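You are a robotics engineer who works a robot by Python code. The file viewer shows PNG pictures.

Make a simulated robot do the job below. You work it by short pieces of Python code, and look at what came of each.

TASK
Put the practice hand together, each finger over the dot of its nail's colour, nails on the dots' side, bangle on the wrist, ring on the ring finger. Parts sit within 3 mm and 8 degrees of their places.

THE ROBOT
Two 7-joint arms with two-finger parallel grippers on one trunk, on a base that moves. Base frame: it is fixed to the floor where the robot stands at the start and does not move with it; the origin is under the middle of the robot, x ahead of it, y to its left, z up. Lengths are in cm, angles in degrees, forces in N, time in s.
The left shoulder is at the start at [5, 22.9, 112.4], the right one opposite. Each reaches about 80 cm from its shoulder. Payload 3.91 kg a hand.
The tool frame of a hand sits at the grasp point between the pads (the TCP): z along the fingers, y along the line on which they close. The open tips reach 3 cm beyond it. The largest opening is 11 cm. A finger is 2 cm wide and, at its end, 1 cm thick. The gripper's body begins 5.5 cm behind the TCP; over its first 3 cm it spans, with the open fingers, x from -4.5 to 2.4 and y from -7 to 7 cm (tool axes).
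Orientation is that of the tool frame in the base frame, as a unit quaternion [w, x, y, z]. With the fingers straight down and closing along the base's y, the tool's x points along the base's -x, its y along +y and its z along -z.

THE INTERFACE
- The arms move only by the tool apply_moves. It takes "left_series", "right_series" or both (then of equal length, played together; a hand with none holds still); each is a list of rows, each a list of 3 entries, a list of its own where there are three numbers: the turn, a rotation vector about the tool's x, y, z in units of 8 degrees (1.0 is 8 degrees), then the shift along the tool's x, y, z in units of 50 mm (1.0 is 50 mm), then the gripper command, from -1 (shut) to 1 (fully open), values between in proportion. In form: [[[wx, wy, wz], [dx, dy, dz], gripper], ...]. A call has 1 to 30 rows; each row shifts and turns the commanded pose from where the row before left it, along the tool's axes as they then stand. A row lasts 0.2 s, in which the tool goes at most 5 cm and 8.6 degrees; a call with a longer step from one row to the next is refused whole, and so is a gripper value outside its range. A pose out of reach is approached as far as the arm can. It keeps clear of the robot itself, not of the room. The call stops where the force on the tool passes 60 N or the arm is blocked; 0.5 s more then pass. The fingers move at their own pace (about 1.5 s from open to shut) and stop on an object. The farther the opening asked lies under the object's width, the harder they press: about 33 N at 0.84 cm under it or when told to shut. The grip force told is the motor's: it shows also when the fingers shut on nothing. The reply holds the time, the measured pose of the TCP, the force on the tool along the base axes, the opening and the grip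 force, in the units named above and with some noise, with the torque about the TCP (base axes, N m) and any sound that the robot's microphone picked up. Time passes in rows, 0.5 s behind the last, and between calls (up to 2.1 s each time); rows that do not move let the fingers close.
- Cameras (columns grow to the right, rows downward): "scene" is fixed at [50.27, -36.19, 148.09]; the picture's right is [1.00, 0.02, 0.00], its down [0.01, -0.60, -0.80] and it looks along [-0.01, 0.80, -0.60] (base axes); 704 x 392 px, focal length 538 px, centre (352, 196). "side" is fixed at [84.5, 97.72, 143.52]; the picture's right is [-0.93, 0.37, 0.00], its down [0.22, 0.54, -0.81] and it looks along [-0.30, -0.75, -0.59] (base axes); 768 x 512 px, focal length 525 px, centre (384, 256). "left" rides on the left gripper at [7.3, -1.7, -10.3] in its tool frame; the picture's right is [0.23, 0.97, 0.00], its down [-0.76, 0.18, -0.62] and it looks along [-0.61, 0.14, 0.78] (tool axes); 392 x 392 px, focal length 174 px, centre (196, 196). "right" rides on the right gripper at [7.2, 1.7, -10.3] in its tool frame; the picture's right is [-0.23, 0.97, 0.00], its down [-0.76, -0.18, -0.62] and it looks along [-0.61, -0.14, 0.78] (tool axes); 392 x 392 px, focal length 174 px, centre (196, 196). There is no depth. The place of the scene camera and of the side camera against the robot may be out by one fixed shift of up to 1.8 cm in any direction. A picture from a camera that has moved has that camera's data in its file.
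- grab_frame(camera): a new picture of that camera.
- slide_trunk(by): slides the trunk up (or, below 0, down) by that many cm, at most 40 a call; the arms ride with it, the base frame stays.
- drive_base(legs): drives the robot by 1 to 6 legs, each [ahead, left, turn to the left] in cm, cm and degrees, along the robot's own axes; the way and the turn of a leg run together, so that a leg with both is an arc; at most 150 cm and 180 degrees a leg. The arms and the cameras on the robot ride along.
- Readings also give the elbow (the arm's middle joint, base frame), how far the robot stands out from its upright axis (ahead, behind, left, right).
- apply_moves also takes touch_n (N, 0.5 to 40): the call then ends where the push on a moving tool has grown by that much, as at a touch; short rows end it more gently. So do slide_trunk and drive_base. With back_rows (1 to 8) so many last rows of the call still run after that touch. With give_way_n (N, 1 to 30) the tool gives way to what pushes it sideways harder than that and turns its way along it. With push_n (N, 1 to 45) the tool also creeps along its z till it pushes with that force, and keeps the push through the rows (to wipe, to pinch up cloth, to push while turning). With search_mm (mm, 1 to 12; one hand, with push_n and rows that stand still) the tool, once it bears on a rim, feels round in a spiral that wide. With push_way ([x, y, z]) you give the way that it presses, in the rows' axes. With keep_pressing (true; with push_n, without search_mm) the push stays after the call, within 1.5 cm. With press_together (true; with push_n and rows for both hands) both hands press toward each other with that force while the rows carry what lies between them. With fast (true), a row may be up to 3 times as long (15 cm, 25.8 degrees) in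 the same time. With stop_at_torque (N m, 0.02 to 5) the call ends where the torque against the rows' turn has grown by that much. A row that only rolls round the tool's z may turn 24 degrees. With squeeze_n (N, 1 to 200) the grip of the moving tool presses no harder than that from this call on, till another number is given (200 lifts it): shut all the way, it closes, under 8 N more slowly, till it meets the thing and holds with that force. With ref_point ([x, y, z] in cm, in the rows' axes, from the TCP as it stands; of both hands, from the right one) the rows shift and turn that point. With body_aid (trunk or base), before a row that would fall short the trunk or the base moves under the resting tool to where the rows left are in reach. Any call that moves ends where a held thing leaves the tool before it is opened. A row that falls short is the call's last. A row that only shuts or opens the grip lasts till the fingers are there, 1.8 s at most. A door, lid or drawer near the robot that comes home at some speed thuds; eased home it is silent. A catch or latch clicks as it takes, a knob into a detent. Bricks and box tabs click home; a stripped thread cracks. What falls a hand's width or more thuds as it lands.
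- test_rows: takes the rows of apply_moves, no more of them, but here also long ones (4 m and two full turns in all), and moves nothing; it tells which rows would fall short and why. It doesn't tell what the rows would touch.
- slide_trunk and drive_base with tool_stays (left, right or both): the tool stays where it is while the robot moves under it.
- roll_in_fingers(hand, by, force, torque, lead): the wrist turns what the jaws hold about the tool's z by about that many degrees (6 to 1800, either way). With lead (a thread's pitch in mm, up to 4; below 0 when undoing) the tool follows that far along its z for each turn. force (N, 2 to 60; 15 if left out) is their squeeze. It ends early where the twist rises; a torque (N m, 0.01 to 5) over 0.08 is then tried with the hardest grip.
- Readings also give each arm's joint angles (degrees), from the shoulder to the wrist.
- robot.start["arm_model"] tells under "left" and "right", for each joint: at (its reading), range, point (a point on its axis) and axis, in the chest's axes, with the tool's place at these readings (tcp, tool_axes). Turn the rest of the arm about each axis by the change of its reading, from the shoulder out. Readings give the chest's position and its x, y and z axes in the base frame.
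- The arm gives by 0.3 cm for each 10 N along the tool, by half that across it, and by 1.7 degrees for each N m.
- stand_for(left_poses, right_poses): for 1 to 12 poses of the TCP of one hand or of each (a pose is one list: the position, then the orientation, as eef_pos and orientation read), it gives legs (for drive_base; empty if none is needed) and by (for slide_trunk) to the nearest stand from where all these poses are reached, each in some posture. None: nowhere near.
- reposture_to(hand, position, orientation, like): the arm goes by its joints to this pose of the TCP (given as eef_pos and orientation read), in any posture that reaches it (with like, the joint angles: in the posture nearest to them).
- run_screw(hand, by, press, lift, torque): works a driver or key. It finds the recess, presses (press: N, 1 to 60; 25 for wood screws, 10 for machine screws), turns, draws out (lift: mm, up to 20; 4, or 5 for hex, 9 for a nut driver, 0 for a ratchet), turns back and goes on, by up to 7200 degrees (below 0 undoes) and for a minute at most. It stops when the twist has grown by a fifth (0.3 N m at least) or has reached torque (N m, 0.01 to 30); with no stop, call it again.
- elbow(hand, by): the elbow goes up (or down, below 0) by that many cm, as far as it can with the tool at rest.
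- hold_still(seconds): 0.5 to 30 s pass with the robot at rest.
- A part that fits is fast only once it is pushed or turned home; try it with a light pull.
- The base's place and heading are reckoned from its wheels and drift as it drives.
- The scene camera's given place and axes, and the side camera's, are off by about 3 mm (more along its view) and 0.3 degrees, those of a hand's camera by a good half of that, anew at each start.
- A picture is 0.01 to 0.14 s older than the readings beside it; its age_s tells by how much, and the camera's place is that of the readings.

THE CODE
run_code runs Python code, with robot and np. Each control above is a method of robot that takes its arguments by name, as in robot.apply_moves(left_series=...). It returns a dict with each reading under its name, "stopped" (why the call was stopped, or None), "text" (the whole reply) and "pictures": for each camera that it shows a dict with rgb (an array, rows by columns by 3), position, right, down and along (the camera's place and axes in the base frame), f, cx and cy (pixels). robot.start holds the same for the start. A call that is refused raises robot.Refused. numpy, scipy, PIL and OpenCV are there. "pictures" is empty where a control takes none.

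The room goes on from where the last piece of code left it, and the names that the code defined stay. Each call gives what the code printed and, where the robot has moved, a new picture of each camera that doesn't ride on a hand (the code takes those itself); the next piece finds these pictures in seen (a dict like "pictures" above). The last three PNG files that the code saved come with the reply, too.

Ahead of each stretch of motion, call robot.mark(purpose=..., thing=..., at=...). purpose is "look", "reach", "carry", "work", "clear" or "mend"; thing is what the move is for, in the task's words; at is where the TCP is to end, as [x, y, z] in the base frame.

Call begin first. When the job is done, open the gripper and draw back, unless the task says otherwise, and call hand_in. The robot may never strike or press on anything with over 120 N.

Request:
begin()

```text
The code runs in /workdir/runs/start0.
time: 0.0
left_eef_pos: [31.21, 34.36, 109.7]
left_orientation: [0.0, -0.001, 1.0, 0.0]
left_force: [0.0, -0.1, 0.2]
left_torque: [0.01, 0.03, 0.03]
left_grip_width: 11.01
left_grasp_force: 0.1
left_joint angles: [2.7, 114.4, 18.6, 122.3, 121.9, -93.6, 36.8]
left_elbow: [6.39, 50.58, 126.08]
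right_eef_pos: [28.51, 5.22, 116.65]
right_orientation: [0.0, -0.001, 1.0, 0.0]
right_force: [-0.1, -0.4, -0.1]
right_torque: [-0.04, 0.02, 0.0]
right_grip_width: 10.97
right_grasp_force: 0.1
right_joint angles: [112.7, 3.1, -67.3, 97.7, -62.9, 108.6, -76.2]
right_elbow: [33.57, -22.7, 125.02]
trunk travel left (down, up): [-34.4, 15.9]
robot x, y, heading: [0.16, -0.16, 0.1]
stands out: [39.9, 29.5, 58.2, 29.5]
chest position: [0.03, 0.02, 112.41]
chest axes: [[1.0, 0.0, 0.0], [0.0, 1.0, 0.0], [0.0, 0.0, 1.0]]
at 0 s; pictures: scene, side
```

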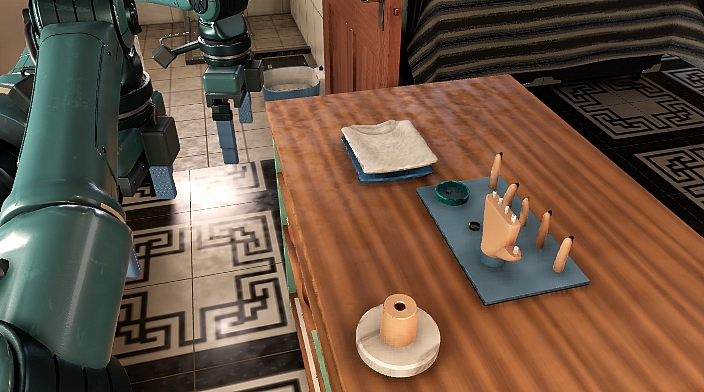

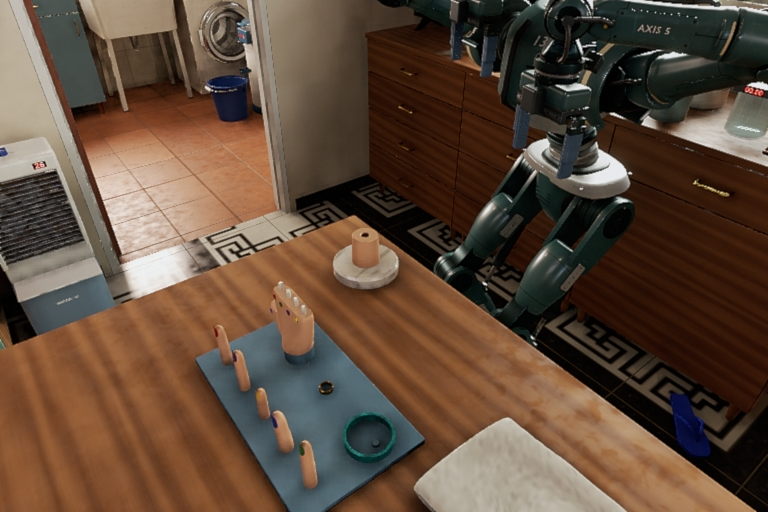

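```python
from PIL import Image
import cv2
print(robot.start.keys())
P=robot.start['pictures']
for k,v in P.items():
    print(k,{a:(b if a!='rgb' else b.shape) for a,b in v.items()})
def crop(p,box,s,name):
    im=Image.fromarray(np.asarray(p['rgb']).astype(np.uint8)).crop(box)
    im=im.resize((im.width*s,im.height*s),Image.BICUBIC); im.save(name)
crop(P['scene'],(400,130,620,320),5,'a.png')
crop(P['side'],(180,210,440,512),4,'b.png')
print(robot.start['arm_model'])
```

```text
dict_keys(['stopped', 'text', 'time', 'left_eef_pos', 'left_orientation', 'left_force', 'left_torque', 'left_grip_width', 'left_grasp_force', 'left_joint angles', 'left_elbow', 'right_eef_pos', 'right_orientation', 'right_force', 'right_torque', 'right_grip_width', 'right_grasp_force', 'right_joint angles', 'right_elbow', 'trunk travel left (down, up)', 'robot x, y, heading', 'stands out', 'chest position', 'chest axes', 'pictures', 'arm_model'])
scene {'position': array([ 50.27, -36.19, 148.09]), 'right': array([0.9998, 0.0177, 0.    ]), 'down': array([ 0.0106, -0.5973, -0.802 ]), 'along': array([-0.0142,  0.8018, -0.5974]), 'f': 538.5, 'cx': 352.0, 'cy': 196.0, 'age_s': 0.113, 'rgb': (392, 704, 3)}
right {'position': array([ 21.04,   6.86, 126.8 ]), 'right': array([2.275e-01, 9.737e-01, 7.000e-04]), 'down': array([ 0.7609, -0.1783,  0.6239]), 'along': array([ 0.6076, -0.1414, -0.7815]), 'f': 173.9, 'cx': 196.0, 'cy': 196.0, 'age_s': 0.026, 'rgb': (392, 392, 3)}
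left {'position': array([ 23.84,  32.49, 120.13]), 'right': array([-2.266e-01,  9.740e-01, -2.000e-04]), 'down': array([0.7623, 0.1775, 0.6224]), 'along': array([ 0.6062,  0.1409, -0.7827]), 'f': 173.9, 'cx': 196.0, 'cy': 196.0, 'age_s': 0.028, 'rgb': (392, 392, 3)}
side {'position': array([ 84.5 ,  97.72, 143.52]), 'right': array([-0.9285,  0.3713,  0.    ]), 'down': array([ 0.2174,  0.5437, -0.8107]), 'along': array([-0.301 , -0.7527, -0.5855]), 'f': 525.1, 'cx': 384.0, 'cy': 256.0, 'age_s': 0.108, 'rgb': (512, 768, 3)}
{'left': {'at': [2.73, 114.36, 18.59, 122.3, 121.9, -93.62, 36.82], 'range': [[-66.0, 170.0], [-23.0, 147.0], [-147.0, 147.0], [2.0, 144.0], [-164.0, 164.0], [-115.0, 115.0], [-172.0, 172.0]], 'point': [[5.0, 16.46, 0.0], [5.0, 22.9, 0.0], [4.82, 31.37, 3.83], [6.26, 50.88, 13.44], [14.89, 46.54, 15.1], [31.19, 34.34, 16.39], [31.19, 34.34, 10.89]], 'axis': [[0.0, -1.0, 0.0], [0.9989, 0.0, 0.0476], [0.0196, -0.911, -0.4119], [0.3595, 0.3909, -0.8473], [-0.7991, 0.5979, -0.0632], [-0.5991, -0.8007, 0.0002], [0.0, 0.0002, 1.0]], 'slides': [False, False, False, False, False, False, False], 'tcp': [31.19, 34.34, -2.61], 'tool_axes': [[-1.0, -0.0003, 0.0], [-0.0003, 1.0, -0.0002], [0.0, -0.0002, -1.0]]}, 'right': {'at': [112.67, 3.06, -67.34, 97.73, -62.88, 108.6, -76.22], 'range': [[-66.0, 170.0], [-23.0, 147.0], [-147.0, 147.0], [2.0, 144.0], [-164.0, 164.0], [-115.0, 115.0], [-172.0, 172.0]], 'point': [[5.0, -16.46, 0.0], [5.0, -22.9, 0.0], [13.57, -23.4, 3.58], [33.36, -22.71, 12.68], [32.99, -13.73, 16.61], [28.38, 5.04, 23.12], [28.37, 5.04, 17.62]], 'axis': [[0.0, -1.0, 0.0], [0.3854, 0.0, -0.9227], [0.9214, -0.0533, 0.3849], [-0.3746, -0.3847, 0.8436], [-0.226, 0.9203, 0.3193], [-0.9711, -0.2386, 0.0003], [-0.0004, 0.0002, -1.0]], 'slides': [False, False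, False, False, False, False, False], 'tcp': [28.37, 5.04, 4.12], 'tool_axes': [[-1.0, -0.0004, 0.0004], [-0.0004, 1.0, 0.0002], [-0.0004, 0.0002, -1.0]]}}
at 0 s; pictures: a.png, b.png
```

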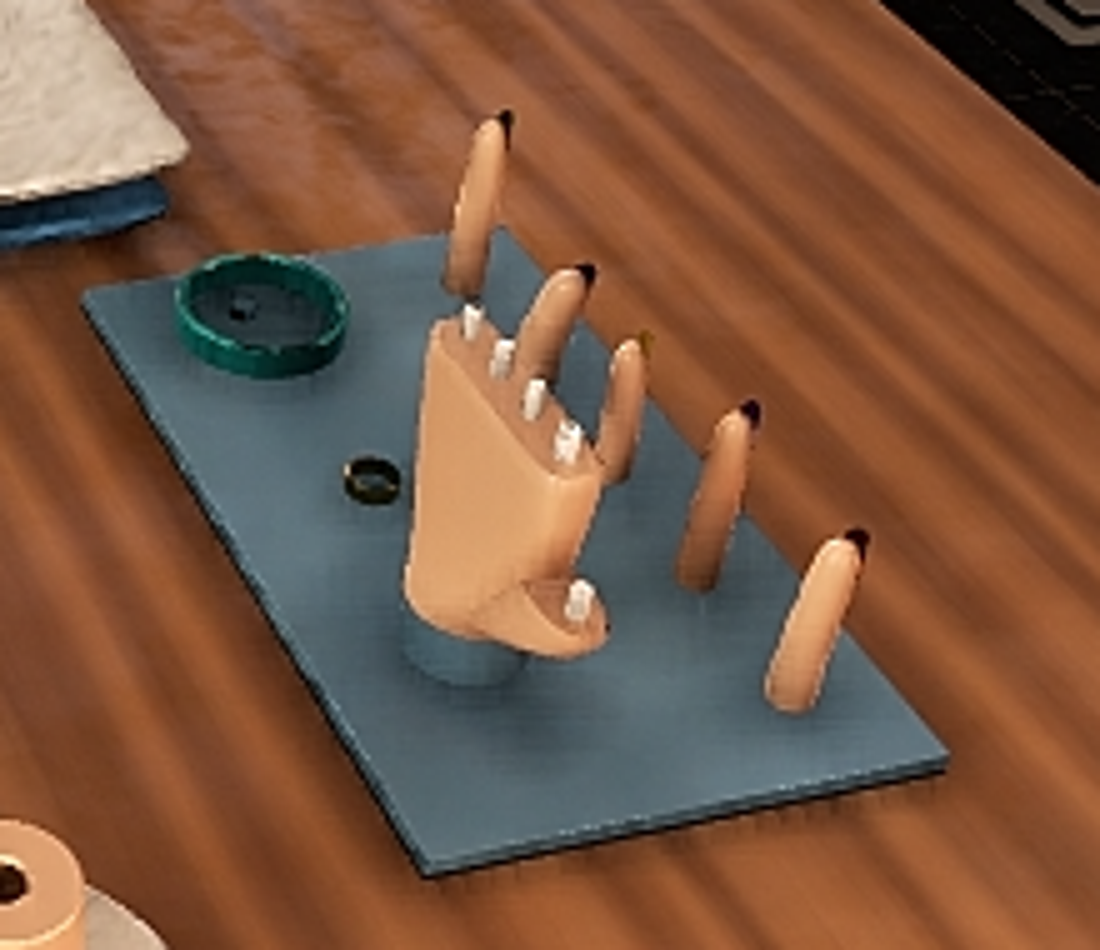

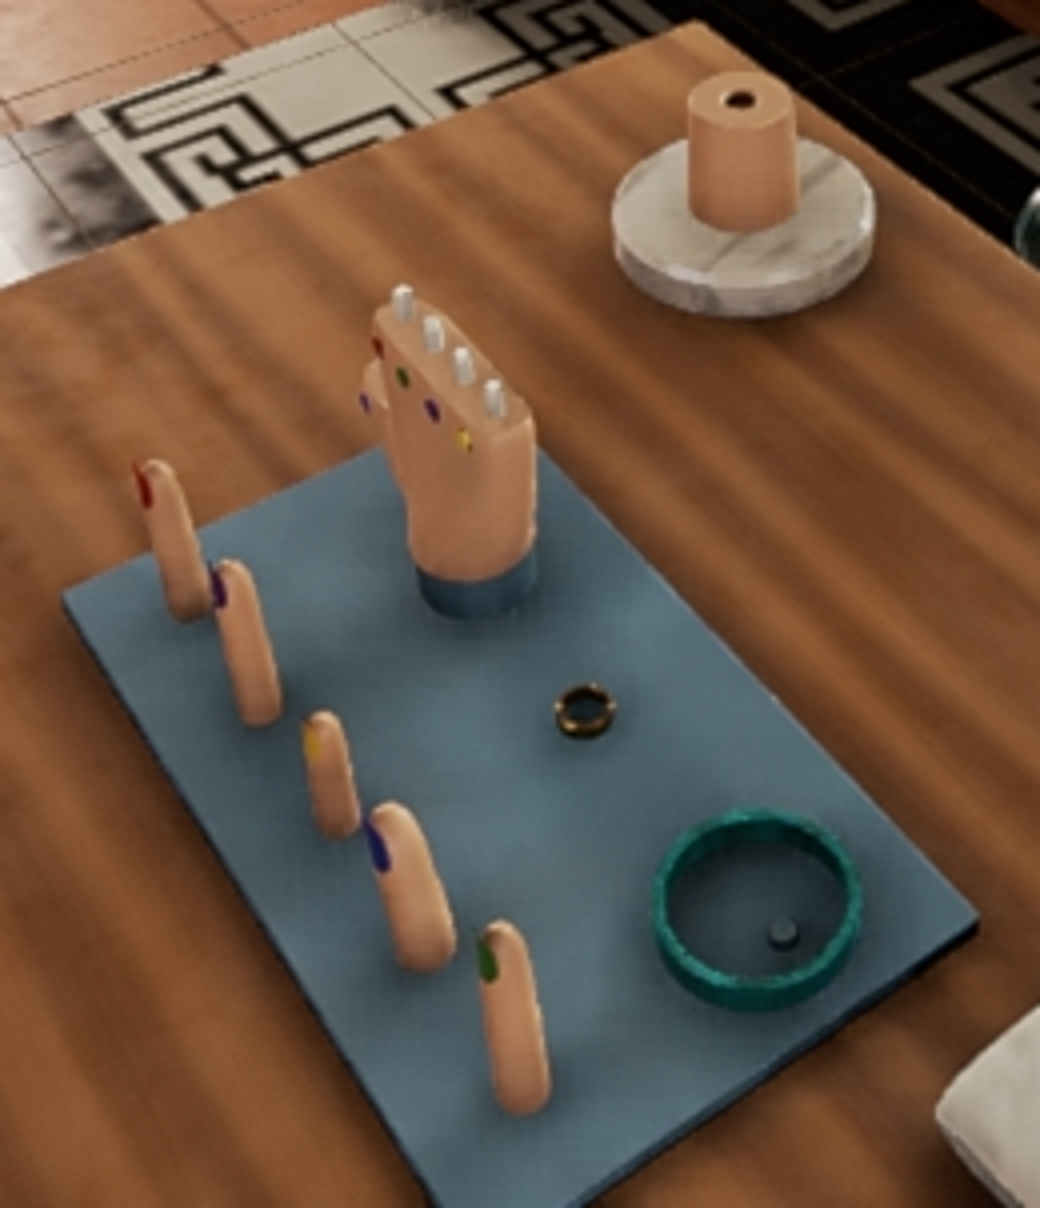

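```python
def grab(cam,n=1):
    ps=[]
    for i in range(n):
        r=robot.grab_frame(camera=cam); ps.append(r['pictures'][cam])
    p=dict(ps[-1]); p['rgb']=np.mean([np.asarray(q['rgb'],float) for q in ps],0)
    for k in ['position','right','down','along']:
        p[k]=np.mean([q[k] for q in ps],0)
    global last
    last=r
    return p
S0=grab('scene',6); D0=grab('side',6); L0=grab('left',3); R0=grab('right',3)
print(last['text'])
crop(L0,(0,0,392,392),3,'a.png');crop(R0,(0,0,392,392),3,'b.png')
crop(S0,(0,0,704,392),2,'c.png')
```

```text
taken
at 0 s; pictures: a.png, b.png, c.png
```

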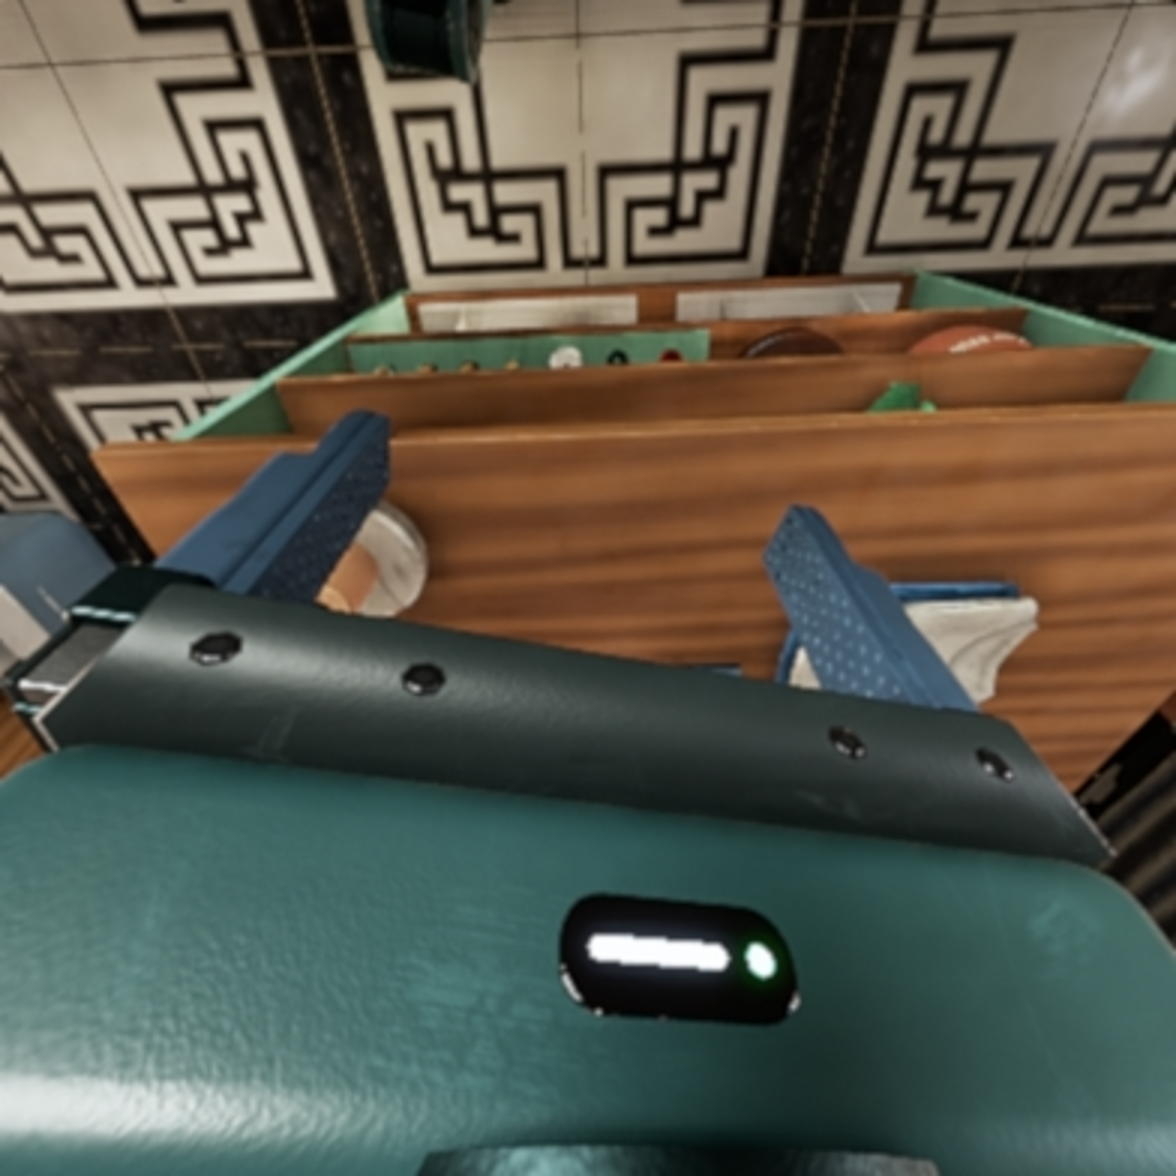

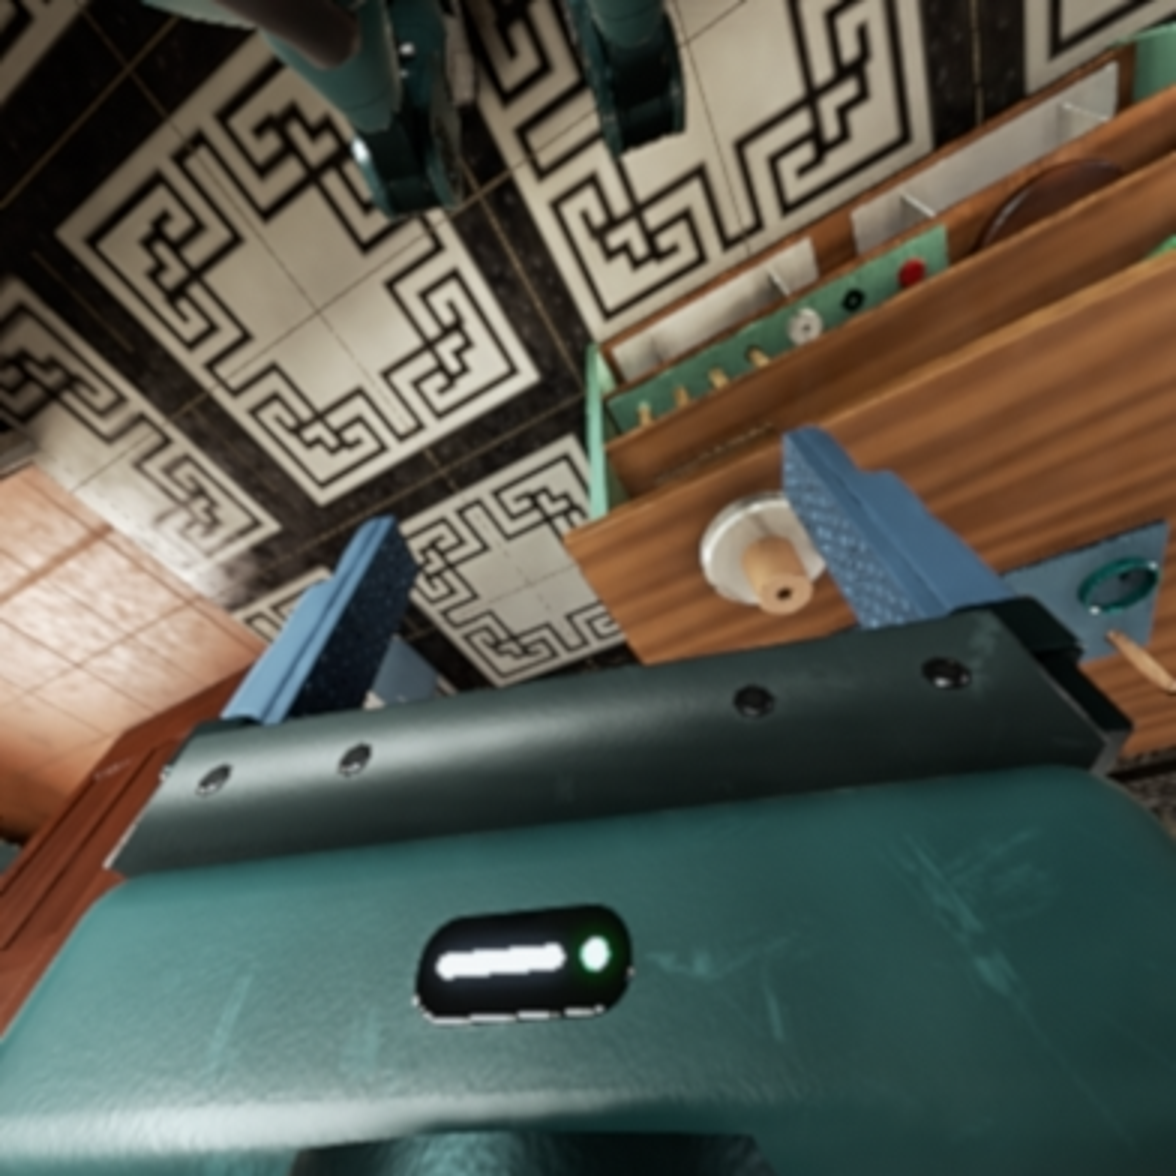

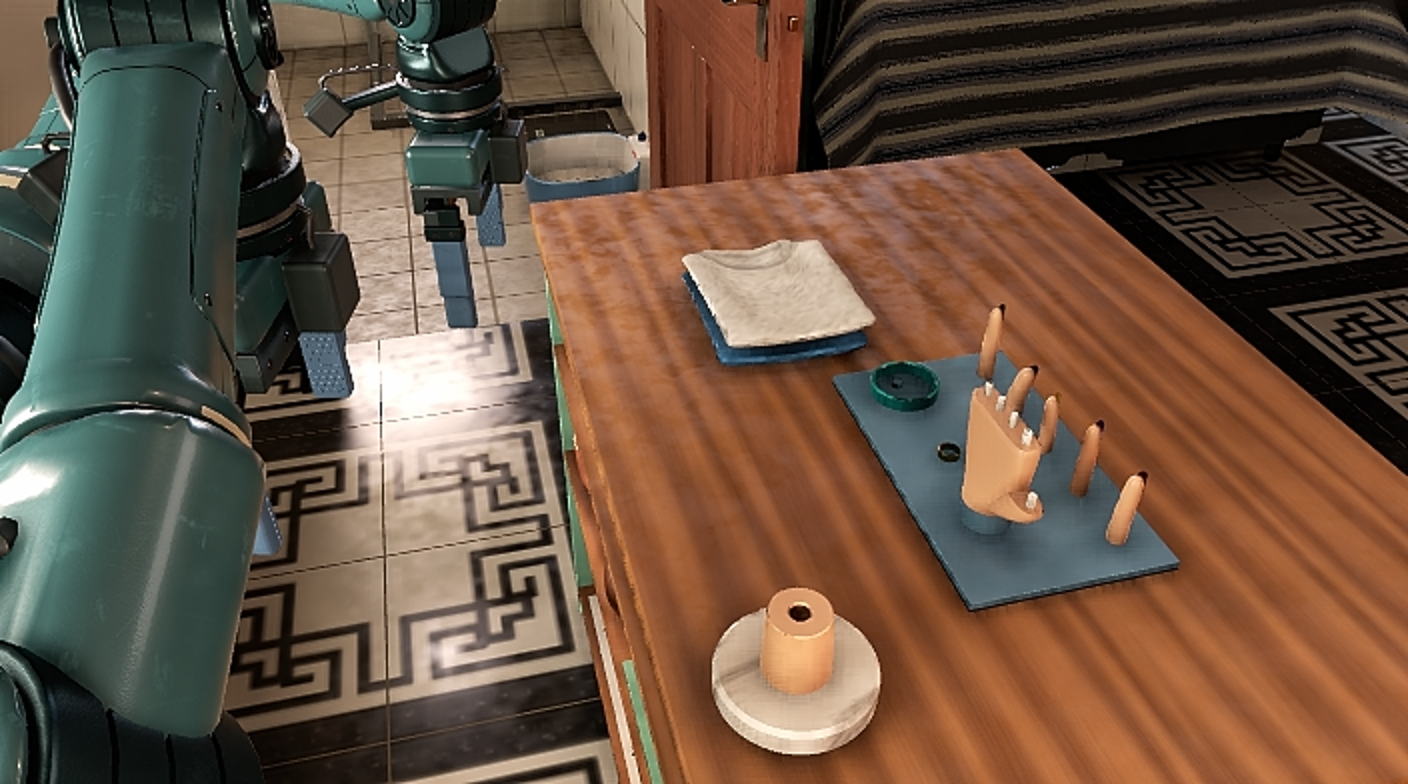

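```python
from PIL import ImageDraw
from scipy.spatial.transform import Rotation as Rot, Slerp
from scipy.optimize import least_squares
np.set_printoptions(precision=2,suppress=True,linewidth=150)
def zoom(p,box,s,name,pts=None,step=10,gamma=1.0,lines=None):
    a=np.clip(np.asarray(p['rgb'],float)/255,0,1)**gamma*255
    im=Image.fromarray(a.astype(np.uint8)).crop(box)
    im=im.resize((im.width*s,im.height*s),Image.BICUBIC)
    d=ImageDraw.Draw(im)
    for u in range((box[0]//step+1)*step,box[2],step):
        x=(u-box[0])*s; d.line([x,0,x,8],fill=(255,255,0)); d.text((x+2,8),str(u),fill=(255,255,0))
    for v in range((box[1]//step+1)*step,box[3],step):
        y=(v-box[1])*s; d.line([0,y,8,y],fill=(255,255,0)); d.text((10,y-5),str(v),fill=(255,255,0))
    if pts is not None:
        for q in pts:
            x=(q[0]-box[0])*s;y=(q[1]-box[1])*s
            d.line([x-4,y,x+4,y],fill=(0,255,0)); d.line([x,y-4,x,y+4],fill=(0,255,0))
    if lines is not None:
        for ln in lines:
            d.line([((q[0]-box[0])*s,(q[1]-box[1])*s) for q in ln],fill=(0,255,255))
    im.save(name); return im
def ray(p,uv):
    d=p['along']+p['right']*(uv[0]-p['cx'])/p['f']+p['down']*(uv[1]-p['cy'])/p['f']
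    return np.array(p['position']),d/np.linalg.norm(d)
def proj(p,X):
    d=np.asarray(X,float)-p['position']
    z=d@p['along']
    return np.stack([p['cx']+p['f']*(d@p['right'])/z,p['cy']+p['f']*(d@p['down'])/z],-1)
def tri(*obs):
    A=np.zeros((3,3));b=np.zeros(3)
    for p,uv in obs:
        o,d=ray(p,uv);M=np.eye(3)-np.outer(d,d);A+=M;b+=M@o
    X=np.linalg.solve(A,b)
    return X,[np.round(proj(p,X)-uv,1) for p,uv in obs]
def onz(p,uv,z):
    o,d=ray(p,uv);return o+d*(z-o[2])/d[2]
zoom(S0,(460,140,590,280),8,'a.png');zoom(D0,(200,270,340,400),8,'b.png');zoom(D0,(240,375,430,512),6,'c.png')
```

```text
at 0 s; pictures: a.png, b.png, c.png
```

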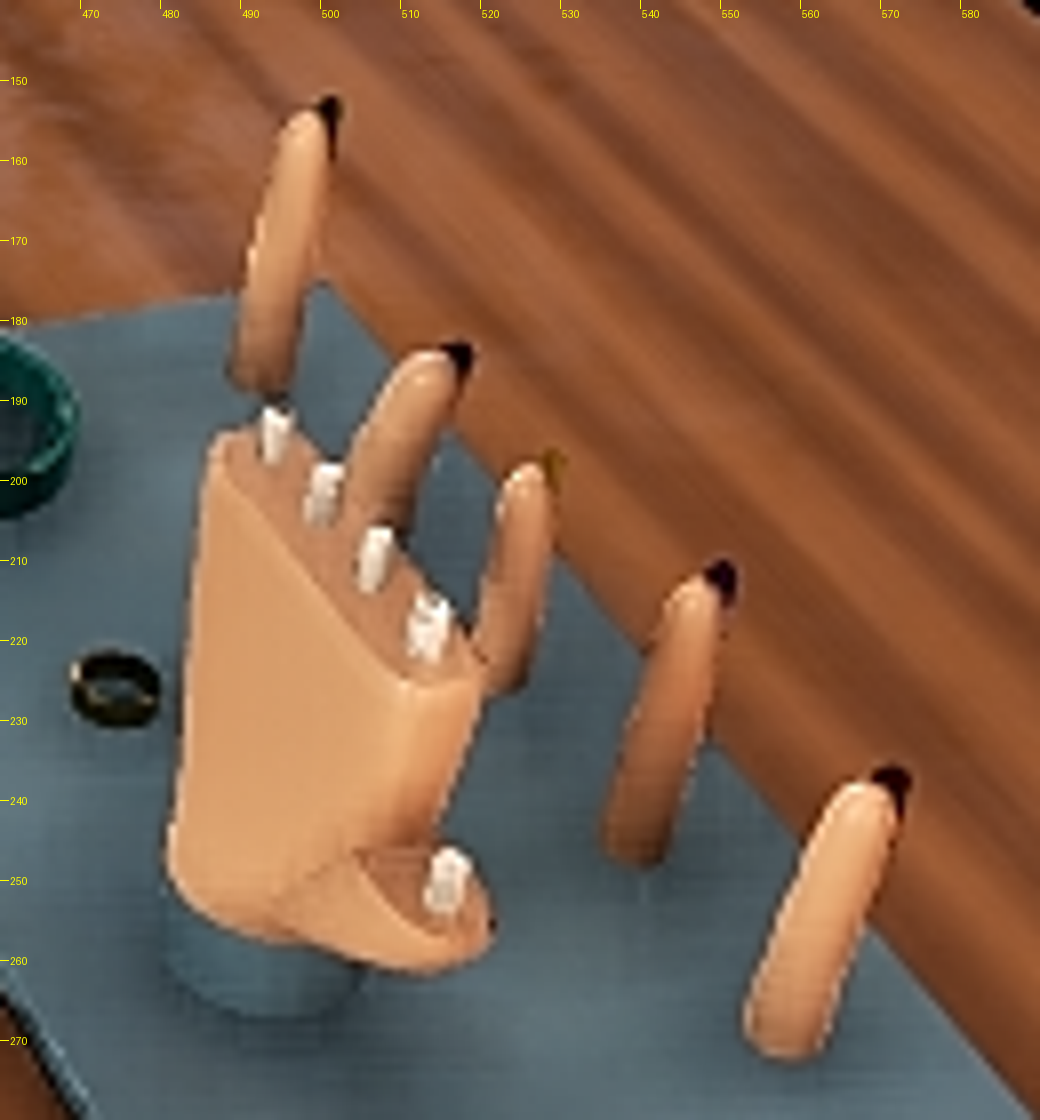

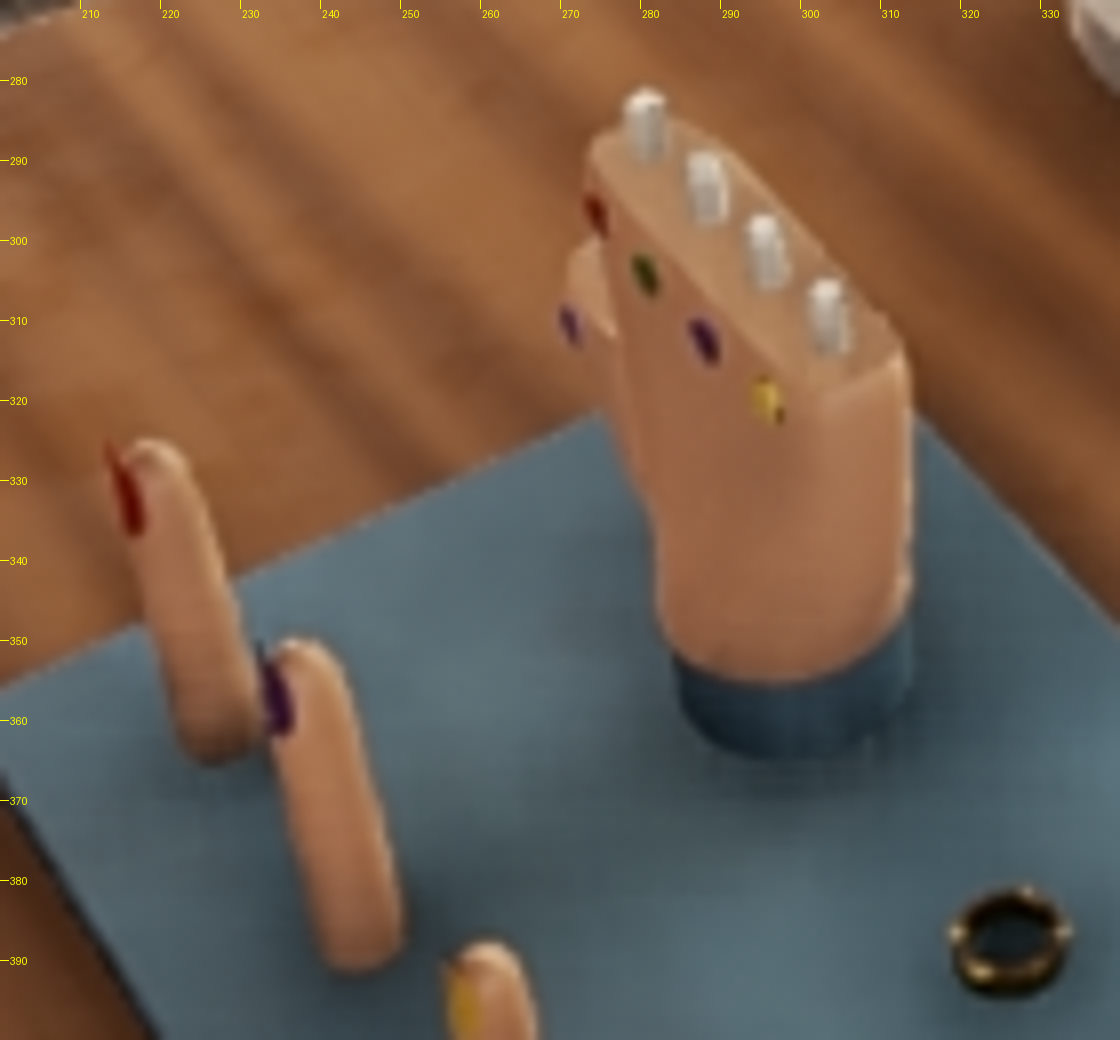

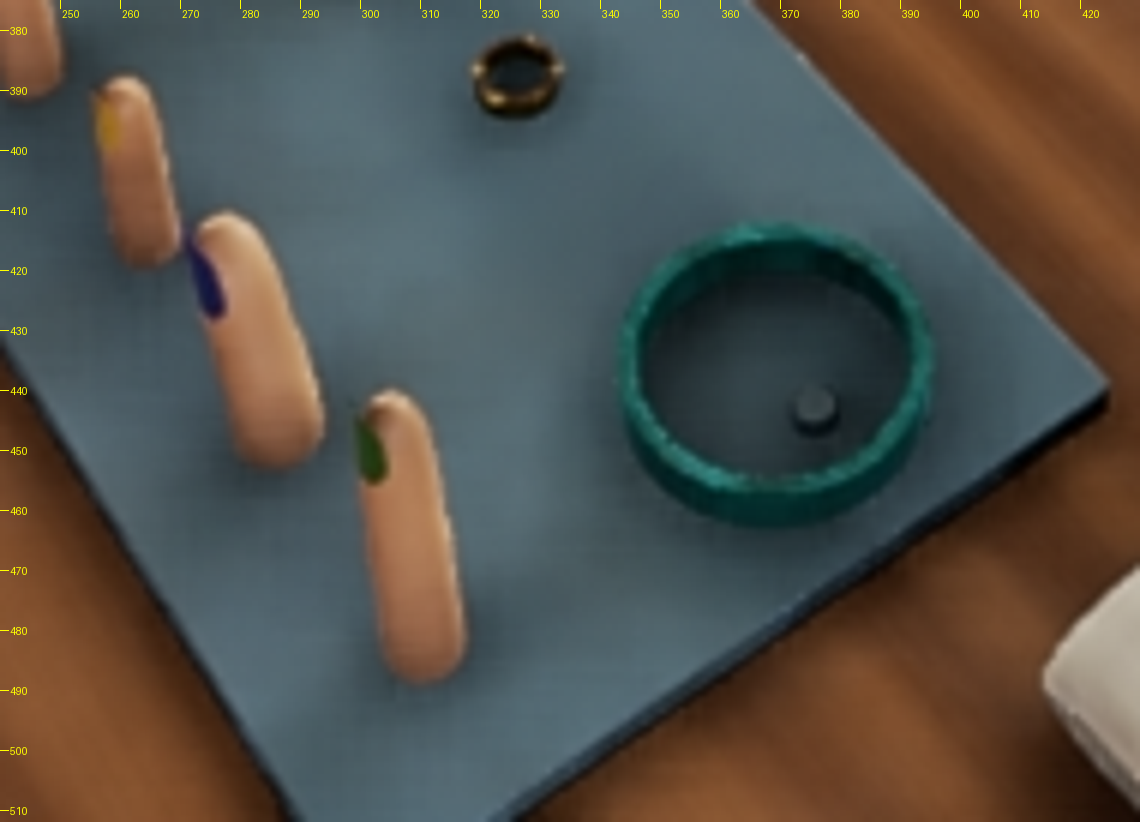

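```python
def a(x,y): return (460+x/8,140+y/8)
def b(x,y): return (200+x/8,270+y/8)
def c(x,y): return (240+x/6,375+y/6)
pairs={'peg_red':(a(434,603),b(645,98)),'peg_green':(a(379,533),b(704,159)),'peg_purple':(a(327,470),b(763,223)),'peg_yellow':(a(277,414),b(826,288)),
'ring':(a(116,690),b(1009,943)),
'nail_red':(a(897,768),b(108,442)),'nail_purple':(a(726,562),b(260,642)),'nail_yellow':(a(556,450),b(447,958)),'nail_blue':(a(466,342),c(186,230)),'nail_green':(a(333,97),c(354,405)),
'trayA':((400+948/5,130+753/5),(180+62/4,210+597/4)),'trayB':((400+82/5,130+291/5),c(1108,381)),
'hole':((399.7,306),(180+740/4,210+98/4))}
for k,(u,v) in pairs.items(): print(k,*tri((S0,u),(D0,v)))
zoom(S0,(350,285,450,385),10,'a.png');zoom(D0,(325,215,410,300),12,'b.png');zoom(S0,(410,165,500,240),12,'c.png')
```

```text
peg_red [75.72 33.11 92.84] [array([0.6, 0.1]), array([0.6, 0. ])]
peg_green [75.09 35.39 92.88] [array([0.7, 0.1]), array([ 0.7, -0. ])]
peg_purple [74.48 37.6  92.85] [array([0.8, 0.1]), array([ 0.9, -0. ])]
peg_yellow [73.85 39.71 92.77] [array([0.8, 0.1]), array([ 0.9, -0. ])]
ring [72.89 45.17 80.39] [array([0.4, 0.1]), array([ 0.6, -0. ])]
nail_red [86.62 33.68 88.09] [array([ 1.4, -0.1]), array([1.5, 0.2])]
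nail_purple [84.76 40.32 88.38] [array([ 1.2, -0. ]), array([1.4, 0.1])]
nail_yellow [82.96 47.03 86.48] [array([1., 0.]), array([1.3, 0. ])]
nail_blue [81.86 51.6  86.39] [array([0.8, 0. ]), array([ 1.3, -0. ])]
nail_green [79.71 59.   88.87] [array([1. , 0.1]), array([ 1.7, -0.1])]
trayA [90.79 31.27 79.92] [array([0.7, 0. ]), array([0.8, 0.1])]
trayB [62.59 58.45 79.84] [array([0.3, 0.1]), array([ 0.5, -0.1])]
hole [56.44 17.91 87.61] [array([0.6, 0.2]), array([ 0.5, -0.1])]
at 0 s; pictures: a.png, b.png, c.png
```

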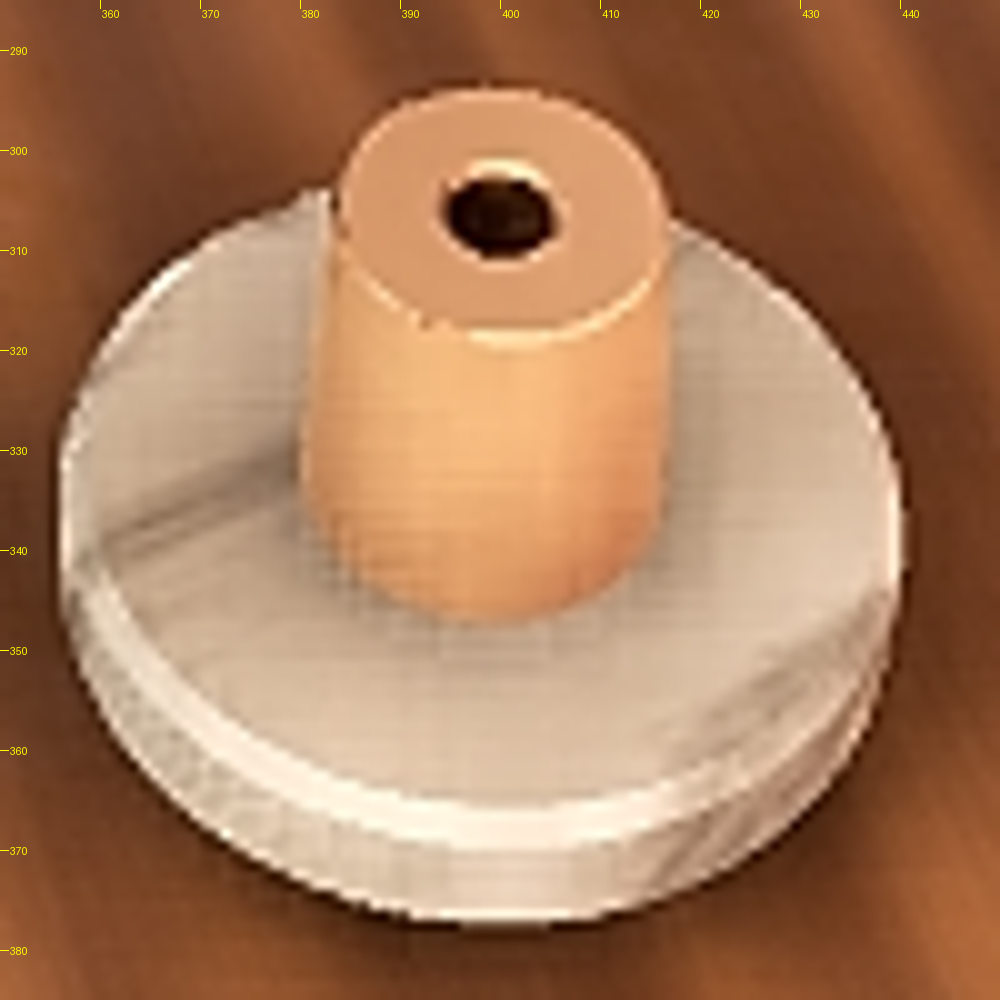

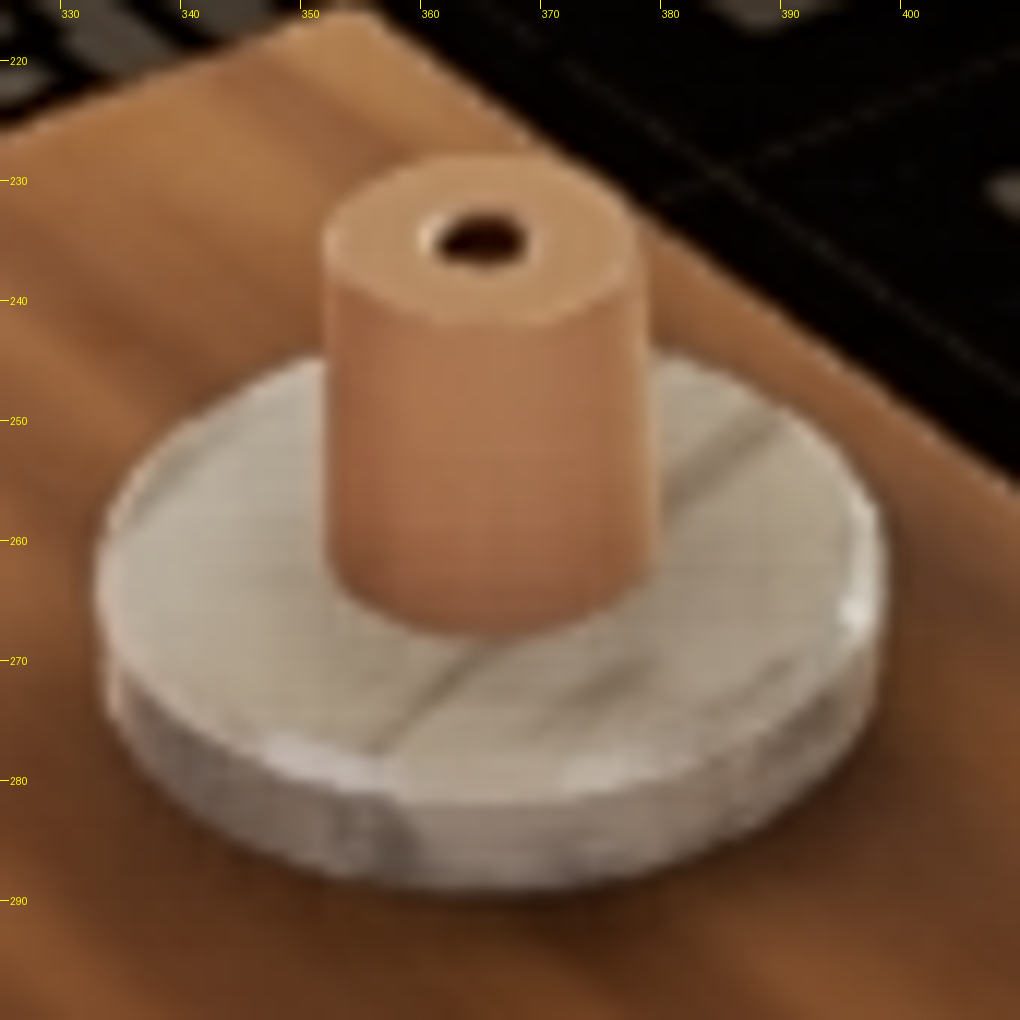

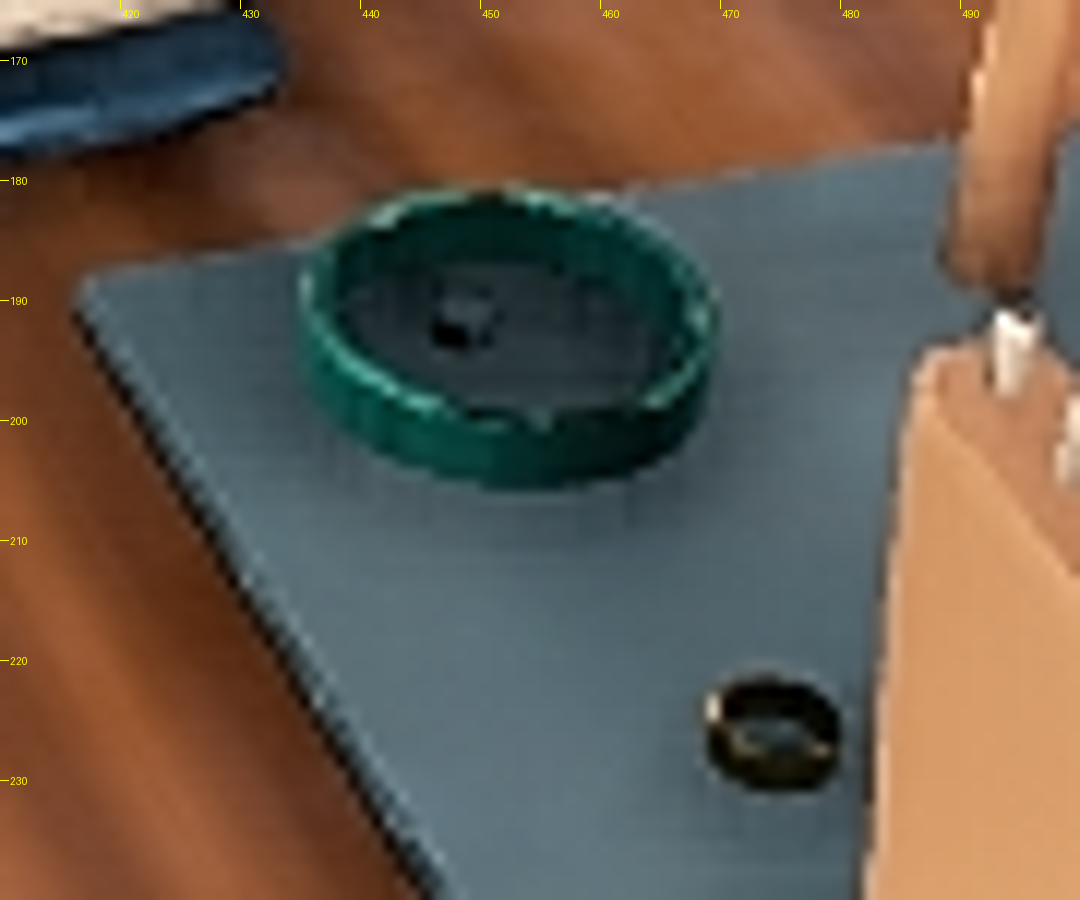

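```python
zt=79.3
for nm,p,uv in [('S far-left corner',S0,(265,102)),('S near edge',S0,(337,391)),('S far right corner',S0,(509,74)),('S right edge',S0,(703,236)),('D corner',D0,(354,215)),('D end edge',D0,(0,350)),('D near edge',D0,(696,511)),('R corner',R0,(566/3,537/3)),('L corner',L0,(92/3,450/3)),('L edge',L0,(391,405/3)),('R edge',R0,(391,255/3))]:
    print(nm,onz(p,uv,zt))
print('cab foot',onz(L0,(406/3,291/3),0),onz(L0,(918/3,271/3),0),onz(R0,(590/3,345/3),0))
print('wheels',onz(R0,(420/3,215/3),8),onz(R0,(650/3,145/3),8),onz(L0,(420/3,75/3),8))
def Rq(q): return Rot.from_quat([q[1],q[2],q[3],q[0]])
def qR(R): x,y,z,w=R.as_quat(); return [w,x,y,z]
DOWN=Rot.from_matrix(np.array([[-1,0,0],[0,1,0],[0,0,-1.]]))
def ori(yaw,tilt=0):
    # yaw: heading in which the fingers lean (tool -x when straight down); tilt from vertical
    return Rot.from_euler('z',yaw,degrees=True)*Rot.from_euler('y',-tilt,degrees=True)*DOWN
print(ori(0,30).as_matrix())
for yaw,tilt in [(15,0),(105,0),(-75,0),(105,45),(-75,45),(15,45)]:
    for pos in ([86,33.5,87],[79.3,59,87]):
        for h in ['left','right']:
            try:
                r=robot.stand_for(**{h+'_poses':[pos+qR(ori(yaw,tilt))]})
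                print(yaw,tilt,pos,h,r['text'] if r else None)
            except Exception as e: print(yaw,tilt,pos,h,'ERR',e)
```

```text
S far-left corner [23.56 99.65 79.3 ]
S near edge [47.31  9.14 79.3 ]
S far right corner [ 95.76 119.74  79.3 ]
S right edge [117.1   44.33  79.3 ]
D corner [51.92 -2.68 79.3 ]
D end edge [121.15  16.25  79.3 ]
D near edge [35.5  80.14 79.3 ]
R corner [50.56 -2.44 79.3 ]
L corner [50.57 -3.38 79.3 ]
L edge [27.29 80.23 79.3 ]
R edge [36.23 49.74 79.3 ]
cab foot [50.39  0.8   0.  ] [23.81 99.66  0.  ] [51.09  0.4   0.  ]
wheels [ 20.1  -24.83   8.  ] [20.   18.25  8.  ] [18.18  4.57  8.  ]
[[-0.87  0.    0.5 ]
 [ 0.    1.    0.  ]
 [-0.5   0.   -0.87]]
15 0 [86, 33.5, 87] left legs: [[60.0, -30.0, 0.0]]
by: 0.0
15 0 [86, 33.5, 87] right legs: [[15.0, 7.5, 0.0], [0.0, 0.0, 90.0]]
by: 0.0
15 0 [79.3, 59, 87] left legs: [[7.5, 37.5, 0.0], [0.0, 0.0, -60.0]]
by: 0.0
15 0 [79.3, 59, 87] right legs: [[7.5, 37.5, 0.0], [0.0, 0.0, 90.0]]
by: 0.0
105 0 [86, 33.5, 87] left legs: [[60.0, -30.0, 0.0]]
by: 0.0
105 0 [86, 33.5, 87] right legs: [[15.0, 7.5, 0.0], [0.0, 0.0, 90.0]]
by: 0.0
105 0 [79.3, 59, 87] left legs: [[7.5, 37.5, 0.0], [0.0, 0.0, -60.0]]
by: 0.0
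105 0 [79.3, 59, 87] right legs: [[7.5, 37.5, 0.0], [0.0, 0.0, 90.0]]
by: 0.0
-75 0 [86, 33.5, 87] left legs: [[60.0, -30.0, 0.0]]
by: 0.0
-75 0 [86, 33.5, 87] right legs: [[15.0, 7.5, 0.0], [0.0, 0.0, 90.0]]
by: 0.0
-75 0 [79.3, 59, 87] left legs: [[7.5, 37.5, 0.0], [0.0, 0.0, -60.0]]
by: 0.0
-75 0 [79.3, 59, 87] right legs: [[7.5, 37.5, 0.0], [0.0, 0.0, 90.0]]
by: 0.0
105 45 [86, 33.5, 87] left legs: [[52.5, -37.5, 0.0]]
by: 0.0
105 45 [86, 33.5, 87] right legs: [[15.0, 7.5, 0.0], [0.0, 0.0, 90.0]]
by: -10.0
105 45 [79.3, 59, 87] left legs: [[90.0, -22.5, 0.0]]
by: 0.0
105 45 [79.3, 59, 87] right legs: [[7.5, 37.5, 0.0], [0.0, 0.0, 90.0]]
by: -10.0
-75 45 [86, 33.5, 87] left legs: [[90.0, -22.5, 0.0]]
by: 0.0
-75 45 [86, 33.5, 87] right legs: [[7.5, 37.5, 0.0], [0.0, 0.0, 90.0]]
by: -10.0
-75 45 [79.3, 59, 87] left legs: [[7.5, 37.5, 0.0], [0.0, 0.0, -30.0]]
by: -10.0
-75 45 [79.3, 59, 87] right legs: [[7.5, 37.5, 0.0], [0.0, 0.0, 90.0]]
by: -10.0
15 45 [86, 33.5, 87] left legs: [[15.0, 7.5, 0.0], [0.0, 0.0, -15.0]]
by: 0.0
15 45 [86, 33.5, 87] right legs: [[15.0, 7.5, 0.0], [0.0, 0.0, 60.0]]
by: 0.0
15 45 [79.3, 59, 87] left legs: [[15.0, 7.5, 0.0], [0.0, 0.0, -15.0]]
by: -10.0
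15 45 [79.3, 59, 87] right legs: [[7.5, 30.0, 0.0], [0.0, 0.0, 60.0]]
by: -10.0
at 0 s; pictures: scene, side
```

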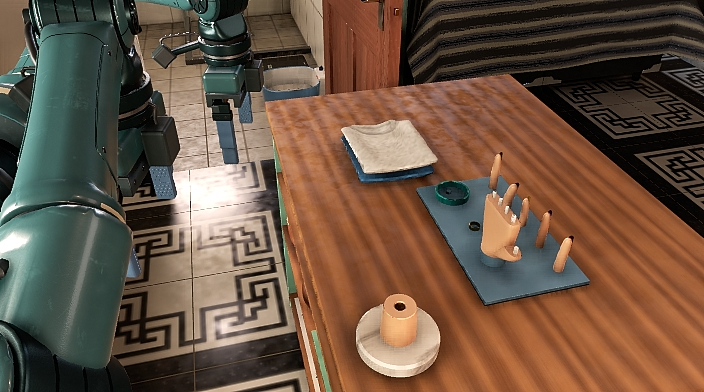

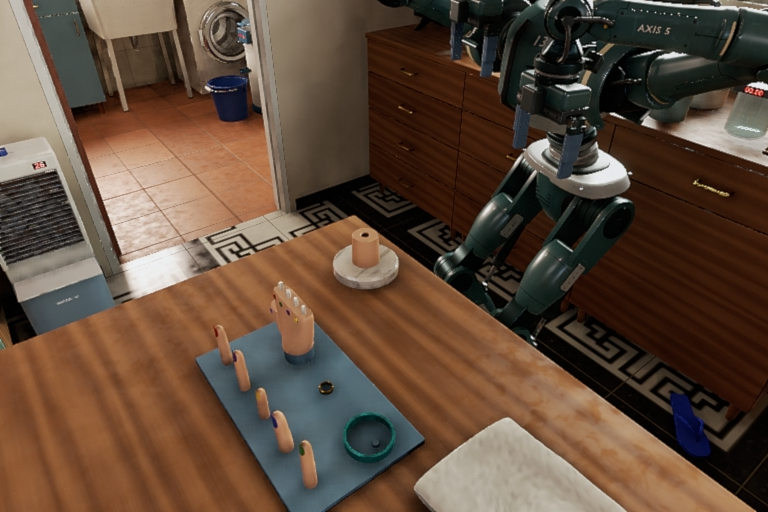

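```python
th=np.radians(14.8); n=np.array([np.cos(th),np.sin(th),0]); t=np.array([-np.sin(th),np.cos(th),0]); Z=np.array([0,0,1.])
st=robot.start
def rows_from(p0,R0_,wps,g=1):
    rows=[];p=np.array(p0,float);R=R0_
    for q,Q in wps:
        q=np.array(q,float)
        rows.append([list((R.inv()*Q).as_rotvec(degrees=True)/8),list(R.inv().apply(q-p)/5),g]);p,R=q,Q
    return rows
G=ori(-75)
W=[(68.5,55,95),(68.5,55,83),(68.5,55,93),(56.4,17.9,93),(56.4,17.9,84.5),(56.4,17.9,99),(74.8,36.4,99),(74.8,36.4,91),(74.8,36.4,102),(56.4,17.9,102),(81.2,51.5,100),(81.2,51.5,86),(81.2,51.5,100),(58,12,109),(58,12,99),(58,12,108),(86,33.5,100),(86,33.5,87),(86,33.5,100),(57,14.5,109),(79.2,58.9,100),(79.2,58.9,87),(79.2,58.9,100),(56.4,17.9,111)]
for rel,tp in [(-55,13),(-50,11),(-60,14)]:
    bp=16.3*n+tp*t; hd=14.8+rel; Rb=Rot.from_euler('z',hd,degrees=True)
    wps=[(Rb.inv().apply(np.array(w)-bp),Rb.inv()*G) for w in W]
    print(rel,bp,hd,'shoulder',bp+Rb.apply([5,22.9,0]))
    for part in (wps[:13],wps[13:]):
        try:
            r=robot.test_rows(left_series=rows_from(st['left_eef_pos'],Rq(st['left_orientation']),part)); print(r['text'])
        except Exception as e: print('ERR',e)
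print('knee',tri((R0,(650/3,145/3)),(L0,(420/3,75/3))))
print('dresser',onz(D0,(370,178),0),onz(D0,(722,425),0))
```

```text
-55 [12.44 16.73  0.  ] -40.2 shoulder [31.04 31.    0.  ]
every row is in reach
every row is in reach
-50 [12.95 14.8   0.  ] -35.2 shoulder [30.24 30.63  0.  ]
every row is in reach
every row is in reach
-60 [12.18 17.7   0.  ] -45.2 shoulder [31.96 30.29  0.  ]
every row is in reach
every row is in reach
knee (array([20.27, 14.45, 47.73]), [array([ 0. , -0.3]), array([-0. ,  0.4])])
dresser [ -10.71 -162.54    0.  ] [-56.01  40.29   0.  ]
at 0 s; pictures: scene, side
```

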